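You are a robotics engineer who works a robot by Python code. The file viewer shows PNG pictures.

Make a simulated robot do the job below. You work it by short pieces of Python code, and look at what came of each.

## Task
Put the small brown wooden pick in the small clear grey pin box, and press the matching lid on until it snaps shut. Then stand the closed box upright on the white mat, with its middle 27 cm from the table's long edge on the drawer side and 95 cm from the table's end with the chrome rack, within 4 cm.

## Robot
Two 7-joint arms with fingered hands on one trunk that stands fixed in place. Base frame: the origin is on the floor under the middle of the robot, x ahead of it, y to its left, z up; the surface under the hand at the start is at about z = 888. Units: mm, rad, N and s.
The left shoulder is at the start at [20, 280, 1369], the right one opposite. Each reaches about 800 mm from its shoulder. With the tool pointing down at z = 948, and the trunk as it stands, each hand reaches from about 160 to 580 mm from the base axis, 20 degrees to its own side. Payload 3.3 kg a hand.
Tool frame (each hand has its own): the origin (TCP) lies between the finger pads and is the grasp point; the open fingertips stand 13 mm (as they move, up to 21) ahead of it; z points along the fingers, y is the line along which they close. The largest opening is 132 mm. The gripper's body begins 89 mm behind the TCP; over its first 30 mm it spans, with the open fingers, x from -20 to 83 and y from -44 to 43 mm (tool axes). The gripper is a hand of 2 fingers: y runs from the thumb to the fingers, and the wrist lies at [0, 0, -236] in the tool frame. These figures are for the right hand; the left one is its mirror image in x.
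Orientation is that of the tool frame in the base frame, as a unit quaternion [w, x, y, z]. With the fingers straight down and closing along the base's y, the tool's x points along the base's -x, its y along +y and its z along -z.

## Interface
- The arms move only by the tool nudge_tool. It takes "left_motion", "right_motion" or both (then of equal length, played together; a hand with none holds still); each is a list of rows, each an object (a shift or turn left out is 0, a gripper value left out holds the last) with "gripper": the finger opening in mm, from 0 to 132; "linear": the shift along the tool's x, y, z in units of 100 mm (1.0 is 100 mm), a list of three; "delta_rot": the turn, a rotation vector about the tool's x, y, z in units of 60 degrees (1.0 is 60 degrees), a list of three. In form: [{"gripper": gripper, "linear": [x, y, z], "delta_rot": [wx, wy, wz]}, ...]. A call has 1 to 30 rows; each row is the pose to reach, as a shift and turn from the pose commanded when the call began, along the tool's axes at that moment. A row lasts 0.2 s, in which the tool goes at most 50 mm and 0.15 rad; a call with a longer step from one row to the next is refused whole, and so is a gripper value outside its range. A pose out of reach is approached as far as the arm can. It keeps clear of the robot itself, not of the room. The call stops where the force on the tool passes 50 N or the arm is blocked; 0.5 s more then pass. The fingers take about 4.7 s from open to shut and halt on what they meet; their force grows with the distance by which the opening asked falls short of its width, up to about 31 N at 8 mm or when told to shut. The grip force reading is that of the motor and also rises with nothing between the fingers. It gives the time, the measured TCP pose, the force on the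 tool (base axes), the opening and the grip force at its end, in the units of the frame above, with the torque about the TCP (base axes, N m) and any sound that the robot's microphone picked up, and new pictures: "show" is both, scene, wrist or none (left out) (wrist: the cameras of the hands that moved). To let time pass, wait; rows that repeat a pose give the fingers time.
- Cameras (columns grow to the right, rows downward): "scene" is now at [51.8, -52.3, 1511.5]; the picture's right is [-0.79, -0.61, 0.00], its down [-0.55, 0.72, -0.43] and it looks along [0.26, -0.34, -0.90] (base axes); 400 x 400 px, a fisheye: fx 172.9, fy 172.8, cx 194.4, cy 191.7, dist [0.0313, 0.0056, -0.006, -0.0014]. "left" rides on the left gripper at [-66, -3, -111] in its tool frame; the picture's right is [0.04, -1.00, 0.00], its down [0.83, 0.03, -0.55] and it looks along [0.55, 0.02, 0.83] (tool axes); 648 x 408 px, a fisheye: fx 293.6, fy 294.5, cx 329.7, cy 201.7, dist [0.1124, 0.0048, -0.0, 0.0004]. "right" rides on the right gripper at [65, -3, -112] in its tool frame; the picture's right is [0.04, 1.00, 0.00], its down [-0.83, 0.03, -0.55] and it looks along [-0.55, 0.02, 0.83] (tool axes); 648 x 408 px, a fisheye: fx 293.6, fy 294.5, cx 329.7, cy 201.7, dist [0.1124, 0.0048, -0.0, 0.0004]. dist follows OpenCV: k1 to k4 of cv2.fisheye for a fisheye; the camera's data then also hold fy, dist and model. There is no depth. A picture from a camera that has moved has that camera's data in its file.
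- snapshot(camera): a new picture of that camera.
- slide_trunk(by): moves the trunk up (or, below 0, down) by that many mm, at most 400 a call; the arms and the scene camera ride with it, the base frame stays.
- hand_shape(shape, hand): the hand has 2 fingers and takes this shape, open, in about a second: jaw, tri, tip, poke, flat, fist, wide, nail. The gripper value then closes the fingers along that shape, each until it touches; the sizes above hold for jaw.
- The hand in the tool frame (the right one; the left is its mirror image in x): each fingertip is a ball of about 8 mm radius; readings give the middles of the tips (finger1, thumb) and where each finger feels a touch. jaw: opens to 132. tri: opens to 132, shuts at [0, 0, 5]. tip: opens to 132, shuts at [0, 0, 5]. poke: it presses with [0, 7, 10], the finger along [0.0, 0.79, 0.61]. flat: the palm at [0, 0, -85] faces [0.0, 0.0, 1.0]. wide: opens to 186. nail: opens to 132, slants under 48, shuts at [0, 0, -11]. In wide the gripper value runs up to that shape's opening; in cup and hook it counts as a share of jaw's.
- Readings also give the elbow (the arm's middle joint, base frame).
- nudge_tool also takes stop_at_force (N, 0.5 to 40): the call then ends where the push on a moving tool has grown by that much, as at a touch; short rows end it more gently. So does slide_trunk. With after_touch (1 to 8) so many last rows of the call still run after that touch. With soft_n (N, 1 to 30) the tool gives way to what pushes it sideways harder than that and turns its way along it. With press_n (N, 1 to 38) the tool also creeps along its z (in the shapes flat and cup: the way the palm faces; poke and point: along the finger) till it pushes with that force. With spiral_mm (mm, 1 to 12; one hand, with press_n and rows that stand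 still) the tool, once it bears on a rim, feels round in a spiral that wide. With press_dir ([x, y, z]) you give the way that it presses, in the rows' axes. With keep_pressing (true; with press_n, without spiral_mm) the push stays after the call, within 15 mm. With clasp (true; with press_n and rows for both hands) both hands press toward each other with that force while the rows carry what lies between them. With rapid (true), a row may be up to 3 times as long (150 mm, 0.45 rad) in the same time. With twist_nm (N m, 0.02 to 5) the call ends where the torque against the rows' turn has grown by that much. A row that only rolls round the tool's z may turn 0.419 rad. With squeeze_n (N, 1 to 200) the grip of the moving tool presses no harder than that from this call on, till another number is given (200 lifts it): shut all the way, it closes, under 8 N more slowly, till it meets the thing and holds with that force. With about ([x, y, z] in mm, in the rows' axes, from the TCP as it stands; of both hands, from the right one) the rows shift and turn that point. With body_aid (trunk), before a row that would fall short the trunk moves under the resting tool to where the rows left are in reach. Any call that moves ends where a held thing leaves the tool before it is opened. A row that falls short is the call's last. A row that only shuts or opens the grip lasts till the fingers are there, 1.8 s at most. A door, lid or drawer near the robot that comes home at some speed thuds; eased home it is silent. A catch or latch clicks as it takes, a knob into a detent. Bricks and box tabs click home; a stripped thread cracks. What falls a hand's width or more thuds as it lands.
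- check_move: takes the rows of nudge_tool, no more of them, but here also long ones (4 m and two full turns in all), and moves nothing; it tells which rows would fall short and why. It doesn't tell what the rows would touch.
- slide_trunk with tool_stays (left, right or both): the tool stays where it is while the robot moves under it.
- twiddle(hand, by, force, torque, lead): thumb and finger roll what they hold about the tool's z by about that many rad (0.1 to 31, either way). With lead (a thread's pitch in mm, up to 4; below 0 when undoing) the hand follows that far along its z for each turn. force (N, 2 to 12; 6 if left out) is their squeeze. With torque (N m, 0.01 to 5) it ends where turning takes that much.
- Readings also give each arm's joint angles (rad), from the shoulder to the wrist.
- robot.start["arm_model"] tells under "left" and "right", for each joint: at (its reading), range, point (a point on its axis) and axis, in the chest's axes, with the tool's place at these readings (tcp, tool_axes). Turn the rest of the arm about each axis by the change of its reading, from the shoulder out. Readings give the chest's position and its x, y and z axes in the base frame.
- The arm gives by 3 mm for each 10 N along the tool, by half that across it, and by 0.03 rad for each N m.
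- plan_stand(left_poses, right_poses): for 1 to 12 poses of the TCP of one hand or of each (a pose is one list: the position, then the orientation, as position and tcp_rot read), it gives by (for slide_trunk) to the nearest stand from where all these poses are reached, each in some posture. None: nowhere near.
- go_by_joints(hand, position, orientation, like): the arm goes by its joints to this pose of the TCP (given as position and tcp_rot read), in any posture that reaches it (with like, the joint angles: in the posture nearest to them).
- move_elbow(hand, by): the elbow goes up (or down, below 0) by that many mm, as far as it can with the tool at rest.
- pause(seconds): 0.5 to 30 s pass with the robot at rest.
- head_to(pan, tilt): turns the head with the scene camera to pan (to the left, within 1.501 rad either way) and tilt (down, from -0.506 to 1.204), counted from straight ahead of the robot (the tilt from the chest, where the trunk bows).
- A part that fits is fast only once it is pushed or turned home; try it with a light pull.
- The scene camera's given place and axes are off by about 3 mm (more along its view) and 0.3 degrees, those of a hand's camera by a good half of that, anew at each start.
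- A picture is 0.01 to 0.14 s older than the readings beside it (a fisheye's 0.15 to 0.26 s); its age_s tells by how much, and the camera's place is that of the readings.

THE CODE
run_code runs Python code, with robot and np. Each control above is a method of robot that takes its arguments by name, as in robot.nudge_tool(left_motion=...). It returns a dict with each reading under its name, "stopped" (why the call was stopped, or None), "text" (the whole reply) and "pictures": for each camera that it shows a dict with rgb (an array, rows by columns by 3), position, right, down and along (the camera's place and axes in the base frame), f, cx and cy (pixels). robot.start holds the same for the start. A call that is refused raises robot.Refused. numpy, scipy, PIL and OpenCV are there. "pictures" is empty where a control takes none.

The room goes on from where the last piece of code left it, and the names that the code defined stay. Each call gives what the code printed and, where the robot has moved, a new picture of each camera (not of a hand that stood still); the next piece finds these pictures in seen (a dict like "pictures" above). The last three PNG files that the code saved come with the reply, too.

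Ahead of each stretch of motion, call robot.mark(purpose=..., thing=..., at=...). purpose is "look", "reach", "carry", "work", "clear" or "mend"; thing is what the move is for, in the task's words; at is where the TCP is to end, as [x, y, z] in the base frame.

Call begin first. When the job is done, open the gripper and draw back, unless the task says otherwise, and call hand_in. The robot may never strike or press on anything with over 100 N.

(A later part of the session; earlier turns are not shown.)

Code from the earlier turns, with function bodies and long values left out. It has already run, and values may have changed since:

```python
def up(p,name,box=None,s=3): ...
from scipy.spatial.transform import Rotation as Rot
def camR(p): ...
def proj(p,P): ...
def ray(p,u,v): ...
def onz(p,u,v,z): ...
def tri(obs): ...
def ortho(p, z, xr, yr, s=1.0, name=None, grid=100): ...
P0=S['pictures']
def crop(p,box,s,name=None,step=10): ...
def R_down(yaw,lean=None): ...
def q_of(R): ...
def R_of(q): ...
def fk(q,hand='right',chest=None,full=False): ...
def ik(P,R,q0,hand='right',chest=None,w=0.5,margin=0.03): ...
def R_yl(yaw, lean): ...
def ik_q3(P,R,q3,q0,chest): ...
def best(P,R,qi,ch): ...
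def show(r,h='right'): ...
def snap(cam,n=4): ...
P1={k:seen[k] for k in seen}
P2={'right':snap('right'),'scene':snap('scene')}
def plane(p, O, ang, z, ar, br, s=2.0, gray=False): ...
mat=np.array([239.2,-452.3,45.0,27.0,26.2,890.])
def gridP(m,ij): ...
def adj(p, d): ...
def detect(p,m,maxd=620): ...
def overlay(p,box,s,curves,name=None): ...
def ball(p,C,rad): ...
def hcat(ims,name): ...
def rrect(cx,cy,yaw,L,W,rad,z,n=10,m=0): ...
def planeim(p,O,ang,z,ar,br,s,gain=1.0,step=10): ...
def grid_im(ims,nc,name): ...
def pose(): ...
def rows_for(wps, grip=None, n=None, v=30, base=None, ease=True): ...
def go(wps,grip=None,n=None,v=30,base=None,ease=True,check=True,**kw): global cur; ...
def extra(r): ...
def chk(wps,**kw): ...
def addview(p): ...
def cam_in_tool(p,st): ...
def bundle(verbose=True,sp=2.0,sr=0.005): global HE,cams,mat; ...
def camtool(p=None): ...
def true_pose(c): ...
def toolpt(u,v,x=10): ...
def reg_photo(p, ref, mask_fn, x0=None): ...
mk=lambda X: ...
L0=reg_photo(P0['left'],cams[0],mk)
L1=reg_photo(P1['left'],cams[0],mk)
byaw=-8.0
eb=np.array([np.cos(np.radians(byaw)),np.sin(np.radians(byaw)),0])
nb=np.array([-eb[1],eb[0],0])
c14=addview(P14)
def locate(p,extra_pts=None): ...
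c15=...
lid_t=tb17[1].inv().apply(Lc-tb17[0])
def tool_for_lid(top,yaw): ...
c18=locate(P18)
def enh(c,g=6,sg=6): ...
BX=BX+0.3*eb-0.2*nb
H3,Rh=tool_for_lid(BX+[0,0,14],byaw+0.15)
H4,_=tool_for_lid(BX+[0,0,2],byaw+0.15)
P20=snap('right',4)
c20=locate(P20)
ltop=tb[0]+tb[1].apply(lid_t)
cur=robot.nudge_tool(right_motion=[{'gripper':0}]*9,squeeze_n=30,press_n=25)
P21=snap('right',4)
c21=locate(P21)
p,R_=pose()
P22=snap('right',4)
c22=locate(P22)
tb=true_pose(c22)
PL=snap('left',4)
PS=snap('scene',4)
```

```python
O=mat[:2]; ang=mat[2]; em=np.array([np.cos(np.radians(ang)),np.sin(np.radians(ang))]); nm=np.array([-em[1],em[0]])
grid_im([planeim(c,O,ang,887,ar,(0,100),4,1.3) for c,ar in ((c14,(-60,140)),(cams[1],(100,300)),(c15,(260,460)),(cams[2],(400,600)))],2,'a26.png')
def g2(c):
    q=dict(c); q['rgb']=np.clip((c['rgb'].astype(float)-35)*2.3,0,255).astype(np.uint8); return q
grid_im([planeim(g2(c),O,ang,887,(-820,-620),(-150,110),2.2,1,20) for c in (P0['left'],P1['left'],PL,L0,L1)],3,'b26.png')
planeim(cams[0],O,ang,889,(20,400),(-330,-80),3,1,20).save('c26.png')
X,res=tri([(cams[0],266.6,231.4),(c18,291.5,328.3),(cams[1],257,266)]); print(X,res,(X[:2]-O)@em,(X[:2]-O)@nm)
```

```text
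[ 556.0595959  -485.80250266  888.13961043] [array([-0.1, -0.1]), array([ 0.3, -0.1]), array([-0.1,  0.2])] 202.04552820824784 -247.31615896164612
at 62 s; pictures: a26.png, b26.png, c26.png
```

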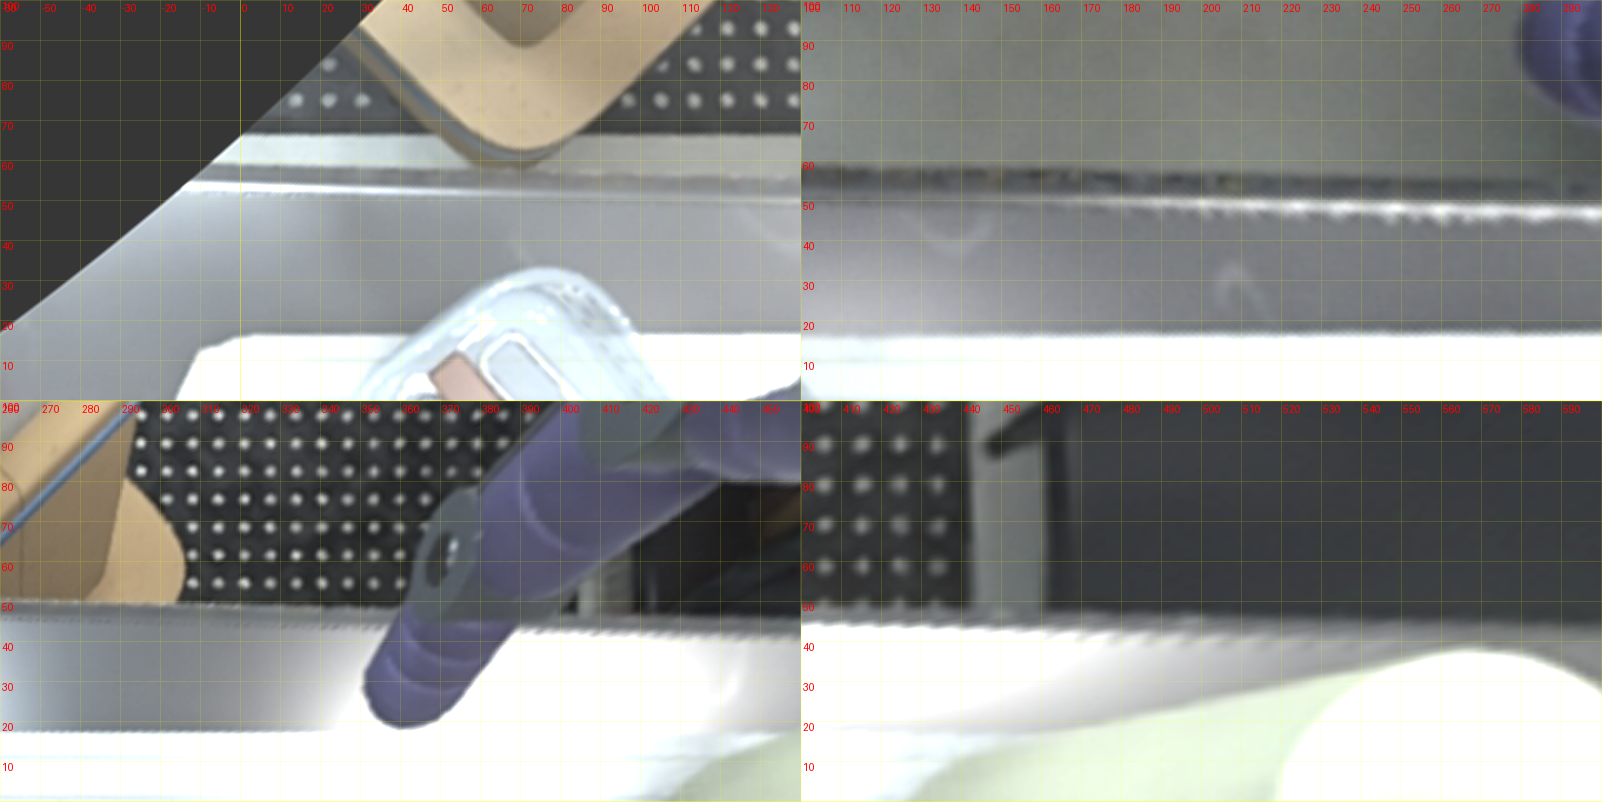

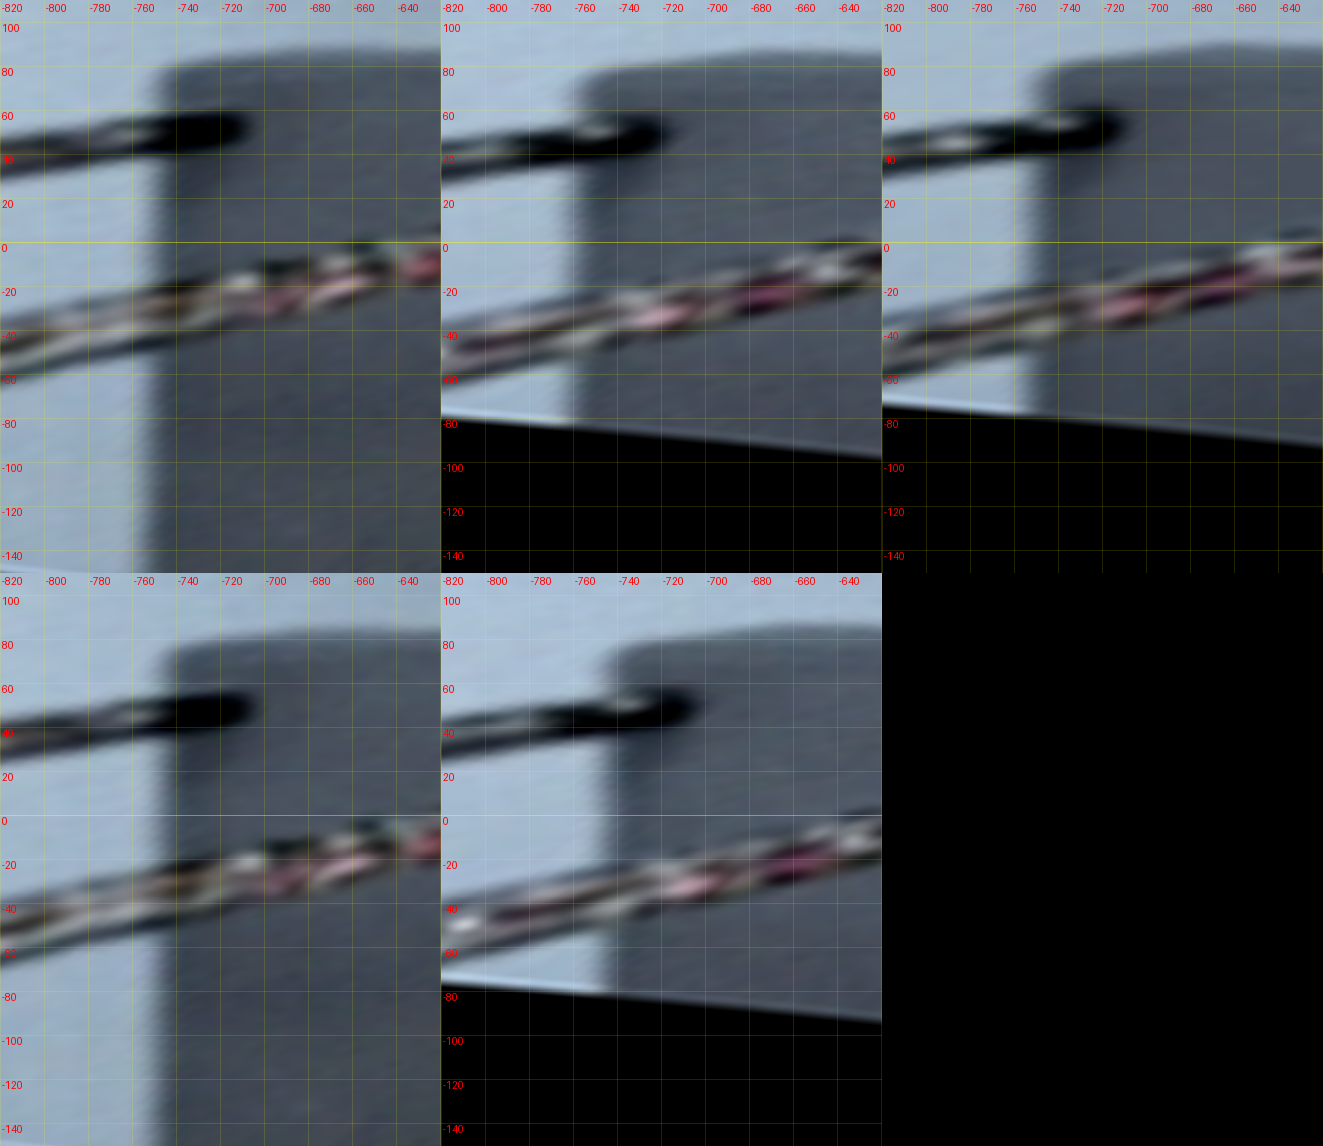

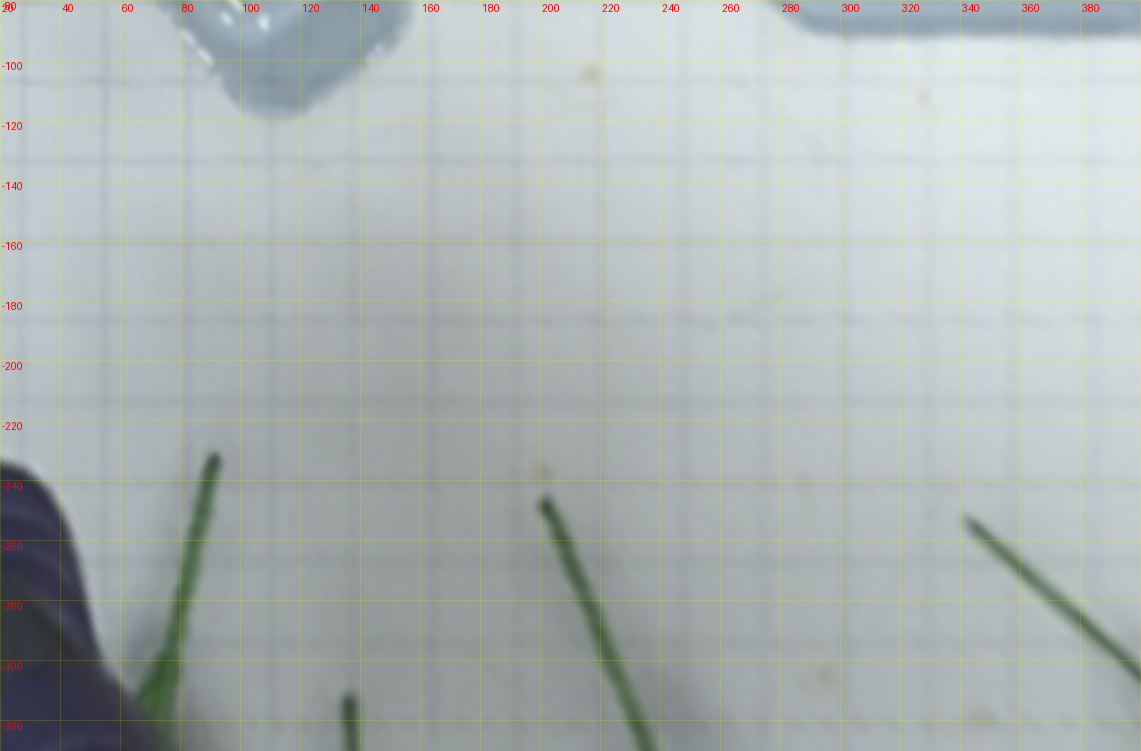

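```python
Tt=O+195*em-217.7*nm; Tp=O+192*em-208*nm; print(Tt,Tp)
Ht,Rt=tool_for_lid([Tp[0],Tp[1],944],43.8); print(Ht)
p=tb[0]
W=[(p+[40,-2,22],R_yl(0,0)),(Ht+[-50,25,30],R_yl(35,0)),(Ht+[0,0,12],Rt)]
chk(W+[(Ht-[0,0,5],Rt)],base=tb,n=24)
```

```text
[ 530.11354855 -469.87896767] [ 521.12666817 -465.15393001]
[ 519.43503414 -465.33582388  946.16658901]
right hand would fall short: row 20, 21, 22, 23, 24 (row 20: joint 3 at its end (1 is at the shoulder); short by 11.0 mm and 0.035 rad; another posture of the arm reaches the last pose; with body_aid the robot looks for a place from which the rows are in reach)
right fingertips at the last pose, as now bent (base frame): [[489.0, -434.0, 939.0], [547.0, -495.0, 940.0]]
at 62 s; pictures: scene
```

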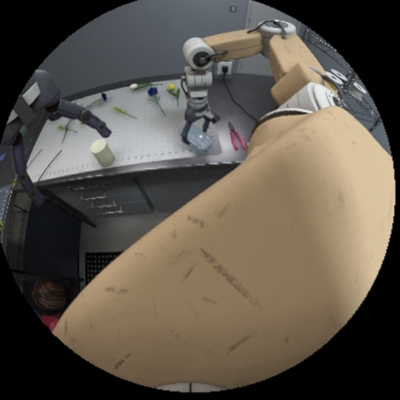

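```python
def place_pose(xy,yaw,lean,dirn=-20,z=944):
    ax=np.array([np.sin(np.radians(dirn)),-np.cos(np.radians(dirn)),0]); L=Rot.from_rotvec(ax*np.radians(lean))
    H,R_=tool_for_lid([xy[0],xy[1],z],yaw); piv=np.array([xy[0],xy[1],889])
    return piv+L.apply(H-piv),L*R_
for xy in (Tp,O+188*em-207*nm):
  for lean in (2,3,4,5,6):
    Ht,Rt=place_pose(xy,43.8,lean)
    W=[(p+[40,-2,22],R_yl(0,0)),(Ht+[-50,25,30],R_yl(35,0)),(Ht+[0,0,12],Rt)]
    print(xy.round(),lean,robot.check_move(right_motion=rows_for(W+[(Ht-[0,0,3],Rt)],base=tb,n=24))['text'].split('\n')[0][:170])
qn=np.array(cur['right_joint angles'])
for dz in (30,0,-30,-60,-100):
    ch=(np.array(cur['chest position'])+[2,0,dz],cur['chest axes']); out=[]
    for lean in (0,1,2,3,4):
        Ht,Rt=place_pose(Tp,43.8,lean); q,ep,er=ik(Ht-[3,-3,6],Rt,np.array([1.6,0.4,-2.3,0.6,-1.1,0.7,0]),chest=ch,w=0.2,margin=0.03); out.append((round(ep,1),round(er,3)))
    print(dz,out,q.round(2))
```

```text
[ 521. -465.] 2 every row is in reach
[ 521. -465.] 3 every row is in reach
[ 521. -465.] 4 every row is in reach
[ 521. -465.] 5 every row is in reach
[ 521. -465.] 6 every row is in reach
[ 518. -467.] 2 every row is in reach
[ 518. -467.] 3 every row is in reach
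[ 518. -467.] 4 every row is in reach
[ 518. -467.] 5 every row is in reach
[ 518. -467.] 6 every row is in reach
30 [(np.float64(3.1), np.float64(0.024)), (np.float64(1.2), np.float64(0.009)), (np.float64(0.0), np.float64(0.0)), (np.float64(0.0), np.float64(0.0)), (np.float64(0.0), np.float64(0.0))] [ 1.6   0.48 -2.33  0.62 -1.02  0.56 -0.44]
0 [(np.float64(2.5), np.float64(0.02)), (np.float64(0.7), np.float64(0.005)), (np.float64(0.0), np.float64(0.0)), (np.float64(0.0), np.float64(0.0)), (np.float64(0.0), np.float64(0.0))] [ 1.68  0.5  -2.32  0.68 -1.09  0.55 -0.45]
-30 [(np.float64(2.6), np.float64(0.02)), (np.float64(0.7), np.float64(0.006)), (np.float64(0.0), np.float64(0.0)), (np.float64(0.0), np.float64(0.0)), (np.float64(0.0), np.float64(0.0))] [ 1.73  0.5  -2.27  0.66 -1.2   0.53 -0.52]
-60 [(np.float64(3.2), np.float64(0.025)), (np.float64(1.3), np.float64(0.011)), (np.float64(0.0), np.float64(0.0)), (np.float64(0.0), np.float64(0.0)), (np.float64(0.0), np.float64(0.0))] [ 1.79  0.49 -2.27  0.64 -1.28  0.55 -0.57]
-100 [(np.float64(4.8), np.float64(0.038)), (np.float64(3.0), np.float64(0.024)), (np.float64(1.1), np.float64(0.009)), (np.float64(0.0), np.float64(0.0)), (np.float64(0.0), np.float64(0.0))] [ 1.86  0.45 -2.34  0.58 -1.35  0.64 -0.63]
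at 62 s; pictures: scene
```

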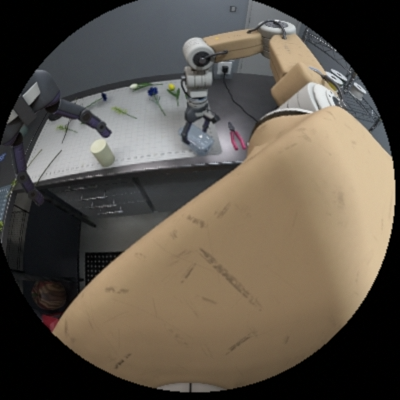

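```python
Ht,Rt=place_pose(Tp,43.8,2.6,-38)
robot.mark(purpose='carry',thing='closed pin box',at=Ht.round(1).tolist())
W=[(p+[40,-2,22],R_yl(0,0)),(Ht+[-50,18,30],R_yl(35,0)),(Ht+[0,0,12],Rt)]
txt=robot.check_move(right_motion=rows_for(W+[(Ht-[0,0,3],Rt)],base=tb,n=24))['text']; print(txt)
if 'every row' in txt:
    go(W,base=tb,n=18)
    P23=snap('right',4); c23=locate(P23); tb=true_pose(c23); print(tb[0],Ht-tb[0],(Rt*tb[1].inv()).as_rotvec())
```

```text
every row is in reach
right fingertips at the last pose, as now bent (base frame): [[487.0, -432.0, 939.0], [545.0, -494.0, 944.0]]
t 67.0 stopped None pos [514.7, -461.7, 960.5] rot [0.011, -0.369, 0.929, -0.022] F [-0.2, -1.3, -0.7] M [0.02, -0.01, 0.01] open 68.0 grip 20.5 q [1.707, 0.445, -2.421, 0.627, -1.1, 0.651, -0.442] chest [7.3, -2.8, 1287.0]
tips [[0.2, 42.2, 5.0], [-0.5, -42.8, 4.0]] {'right_touch': [[0.0, 37.4, 5.6], [0.0, -38.2, 4.7]], "right joints allow a turn about the tool's z of": [3.665, -2.618]}
located 79 [ 1.7  0.  -1.4] rms 0.198
[ 516.69064186 -462.41387822  960.52269723] [  0.70187604  -1.32615708 -14.47034729] [0.0042299  0.00231887 0.00228647]
at 67 s; pictures: scene, right
```

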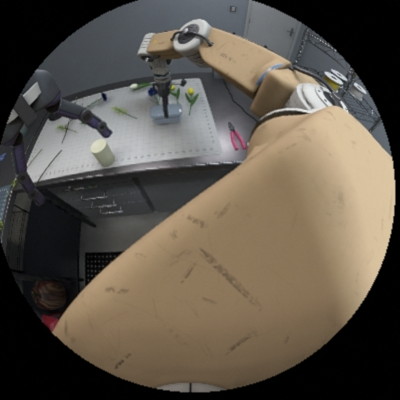

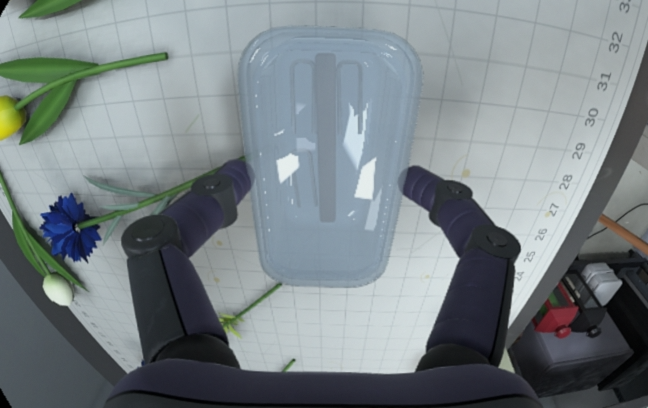

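```python
go([(Ht-[0,0,4],Rt)],base=tb,n=6,ease=False,stop_at_force=4)
P24=snap('right',4); c24=locate(P24); tb=true_pose(c24); print(tb[0],Ht-tb[0],(Rt*tb[1].inv()).as_rotvec())
crop(enh(c24,4),(200,10,440,300),3.5,'a27.png')
```

```text
t 68.9 stopped stopped in row 6 (right hand): the force on the tool changed by as much as was asked; the commanded pose now lies on the row's line, as far along as the tool got pos [515.9, -463.2, 949.0] rot [0.011, -0.369, 0.929, -0.02] F [-0.1, 0.3, -0.9] M [-0.01, 0.02, 0.02] open 68.0 grip 19.6 q [1.67, 0.433, -2.438, 0.586, -1.068, 0.675, -0.438] chest [7.4, -2.8, 1287.0]
tips [[0.7, 41.8, 5.2], [-0.5, -42.8, 4.0]] {'right_touch': [[0.5, 36.8, 4.9], [-0.2, -37.4, 3.6]], "right joints allow a turn about the tool's z of": [3.665, -2.618], 'stopped in row 6 (right hand)': "the force on the tool changed by as much as was asked; the commanded pose now lies on the row's line, as far along as the tool got"}
located 68 [-1.3  1.2 -0.1] rms 0.189
[ 516.15178138 -463.80212014  947.85223286] [ 1.24073651  0.06208485 -1.79988292] [ 0.00150906 -0.00059367  0.00225165]
at 69 s; pictures: scene, right, a27.png
```

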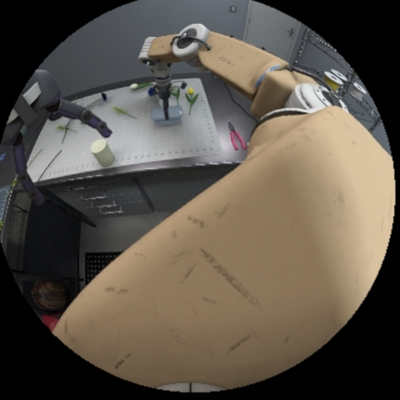

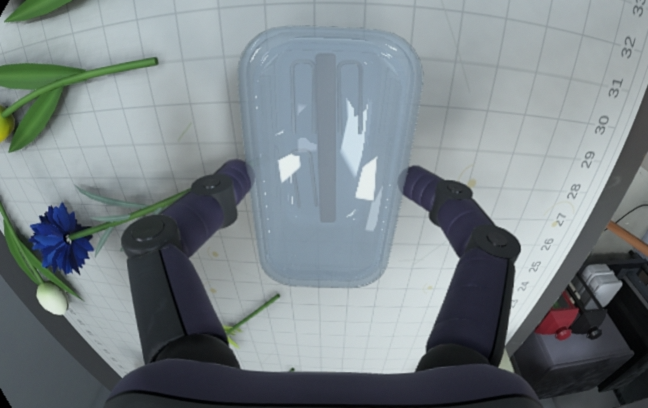

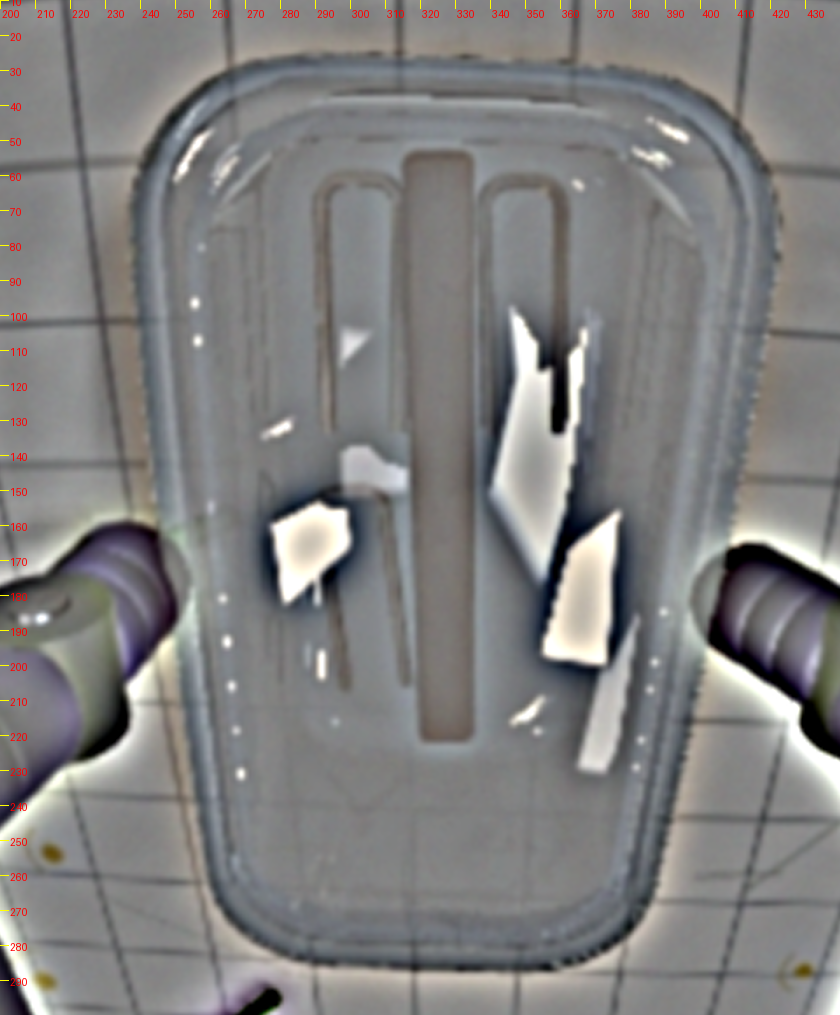

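```python
robot.mark(purpose='clear',thing='closed pin box',at=[470,-470,1060])
cur=robot.nudge_tool(right_motion=[{'gripper':92}]); show(cur); extra(cur)
p,R_=pose()
go([(p+[-2,0,35],R_),([470,-470,1060],R_yl(43.8,0))],grip=120,n=9)
P25=snap('right',4); c25=locate(P25); tb=true_pose(c25); print(tb[0])
grid_im([planeim(c25,O,ang,z,(80,320),(-300,-140),4,1,10) for z in (944,889)],1,'a28.png')
PS2=snap('scene',4)
hcat([crop(P2['scene'],(60,70,260,180),4),crop(PS2,(60,70,260,180),4)],'b28.png')
```

```text
t 70.2 stopped None pos [515.8, -464.9, 948.8] rot [0.011, -0.368, 0.929, -0.019] F [-0.6, 0.0, 0.3] M [-0.01, -0.05, 0.0] open 91.1 grip 0.0 q [1.665, 0.424, -2.452, 0.569, -1.063, 0.696, -0.438] chest [7.3, -2.7, 1287.0]
tips [[0.4, 53.5, 5.1], [-0.4, -55.2, 5.1]] {'left_mean force': [0.0, -0.11, -0.31], 'right_mean force': [-0.06, -0.12, -0.17], "right joints allow a turn about the tool's z of": [3.665, -2.618]}
t 72.4 stopped None pos [470.3, -468.9, 1059.4] rot [0.001, -0.375, 0.927, 0.002] F [0.3, -0.3, 0.3] M [0.03, -0.05, 0.0] open 119.0 grip 0.0 q [2.021, 0.609, -2.361, 0.939, -1.356, 0.595, -0.517] chest [7.1, -2.9, 1287.0]
tips [[-0.5, 67.4, 4.7], [0.3, -70.0, 5.0]] {"right joints allow a turn about the tool's z of": [3.491, -2.618]}
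located 158 [-0.1  0.1  0.4] rms 0.213
[ 470.96106683 -468.67366841 1059.00194863]
at 72 s; pictures: scene, right, a28.png, b28.png
```

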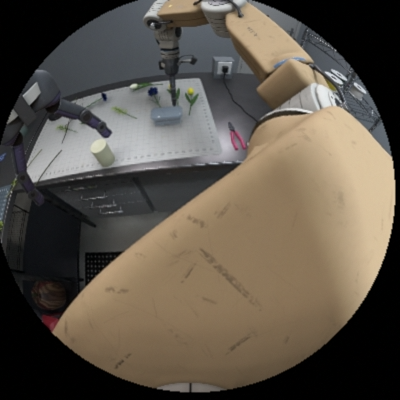

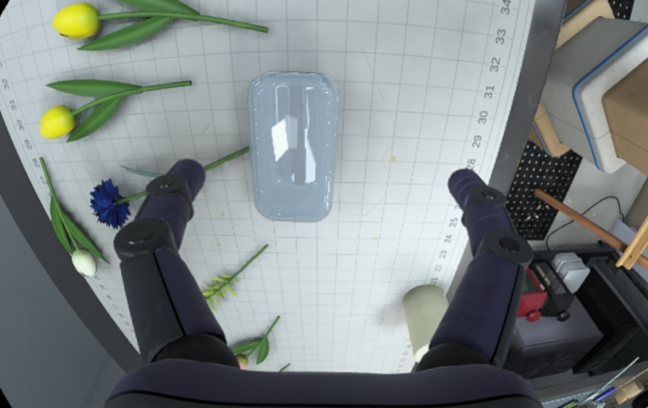

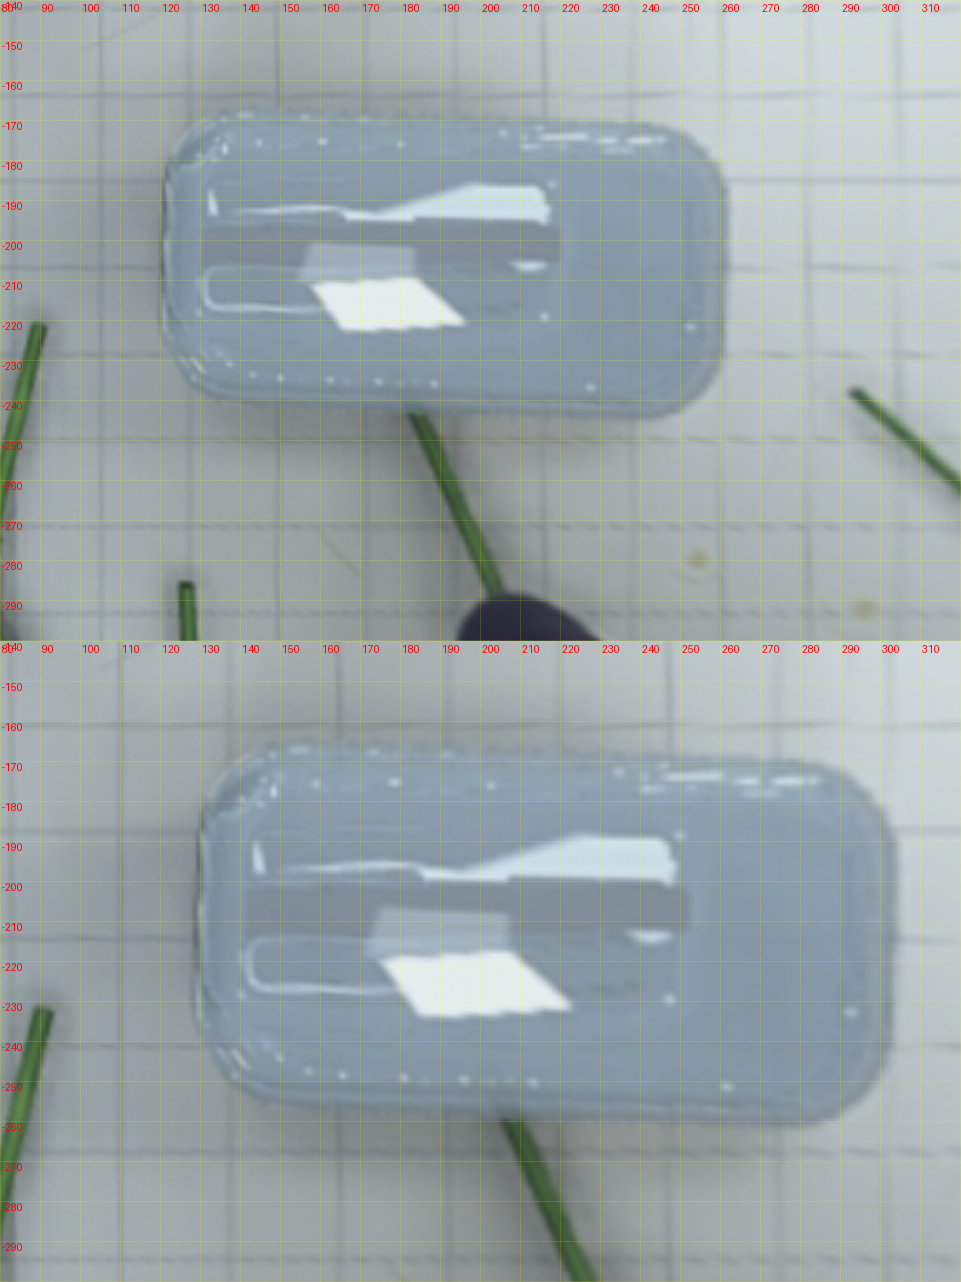

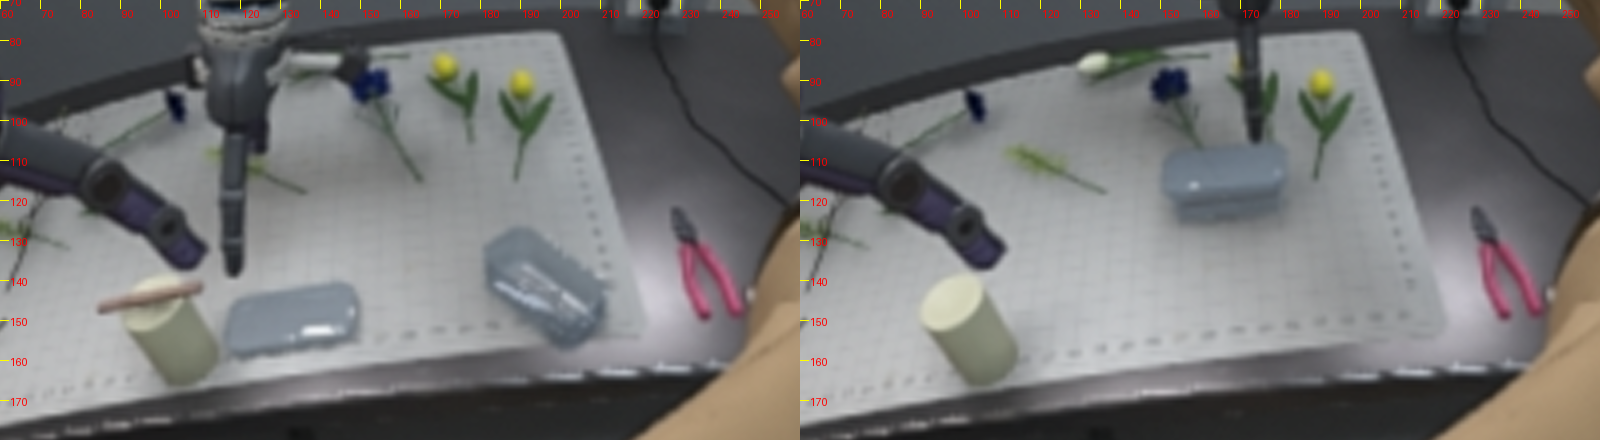

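Request:
hand_in()

```text
Handed in.
```

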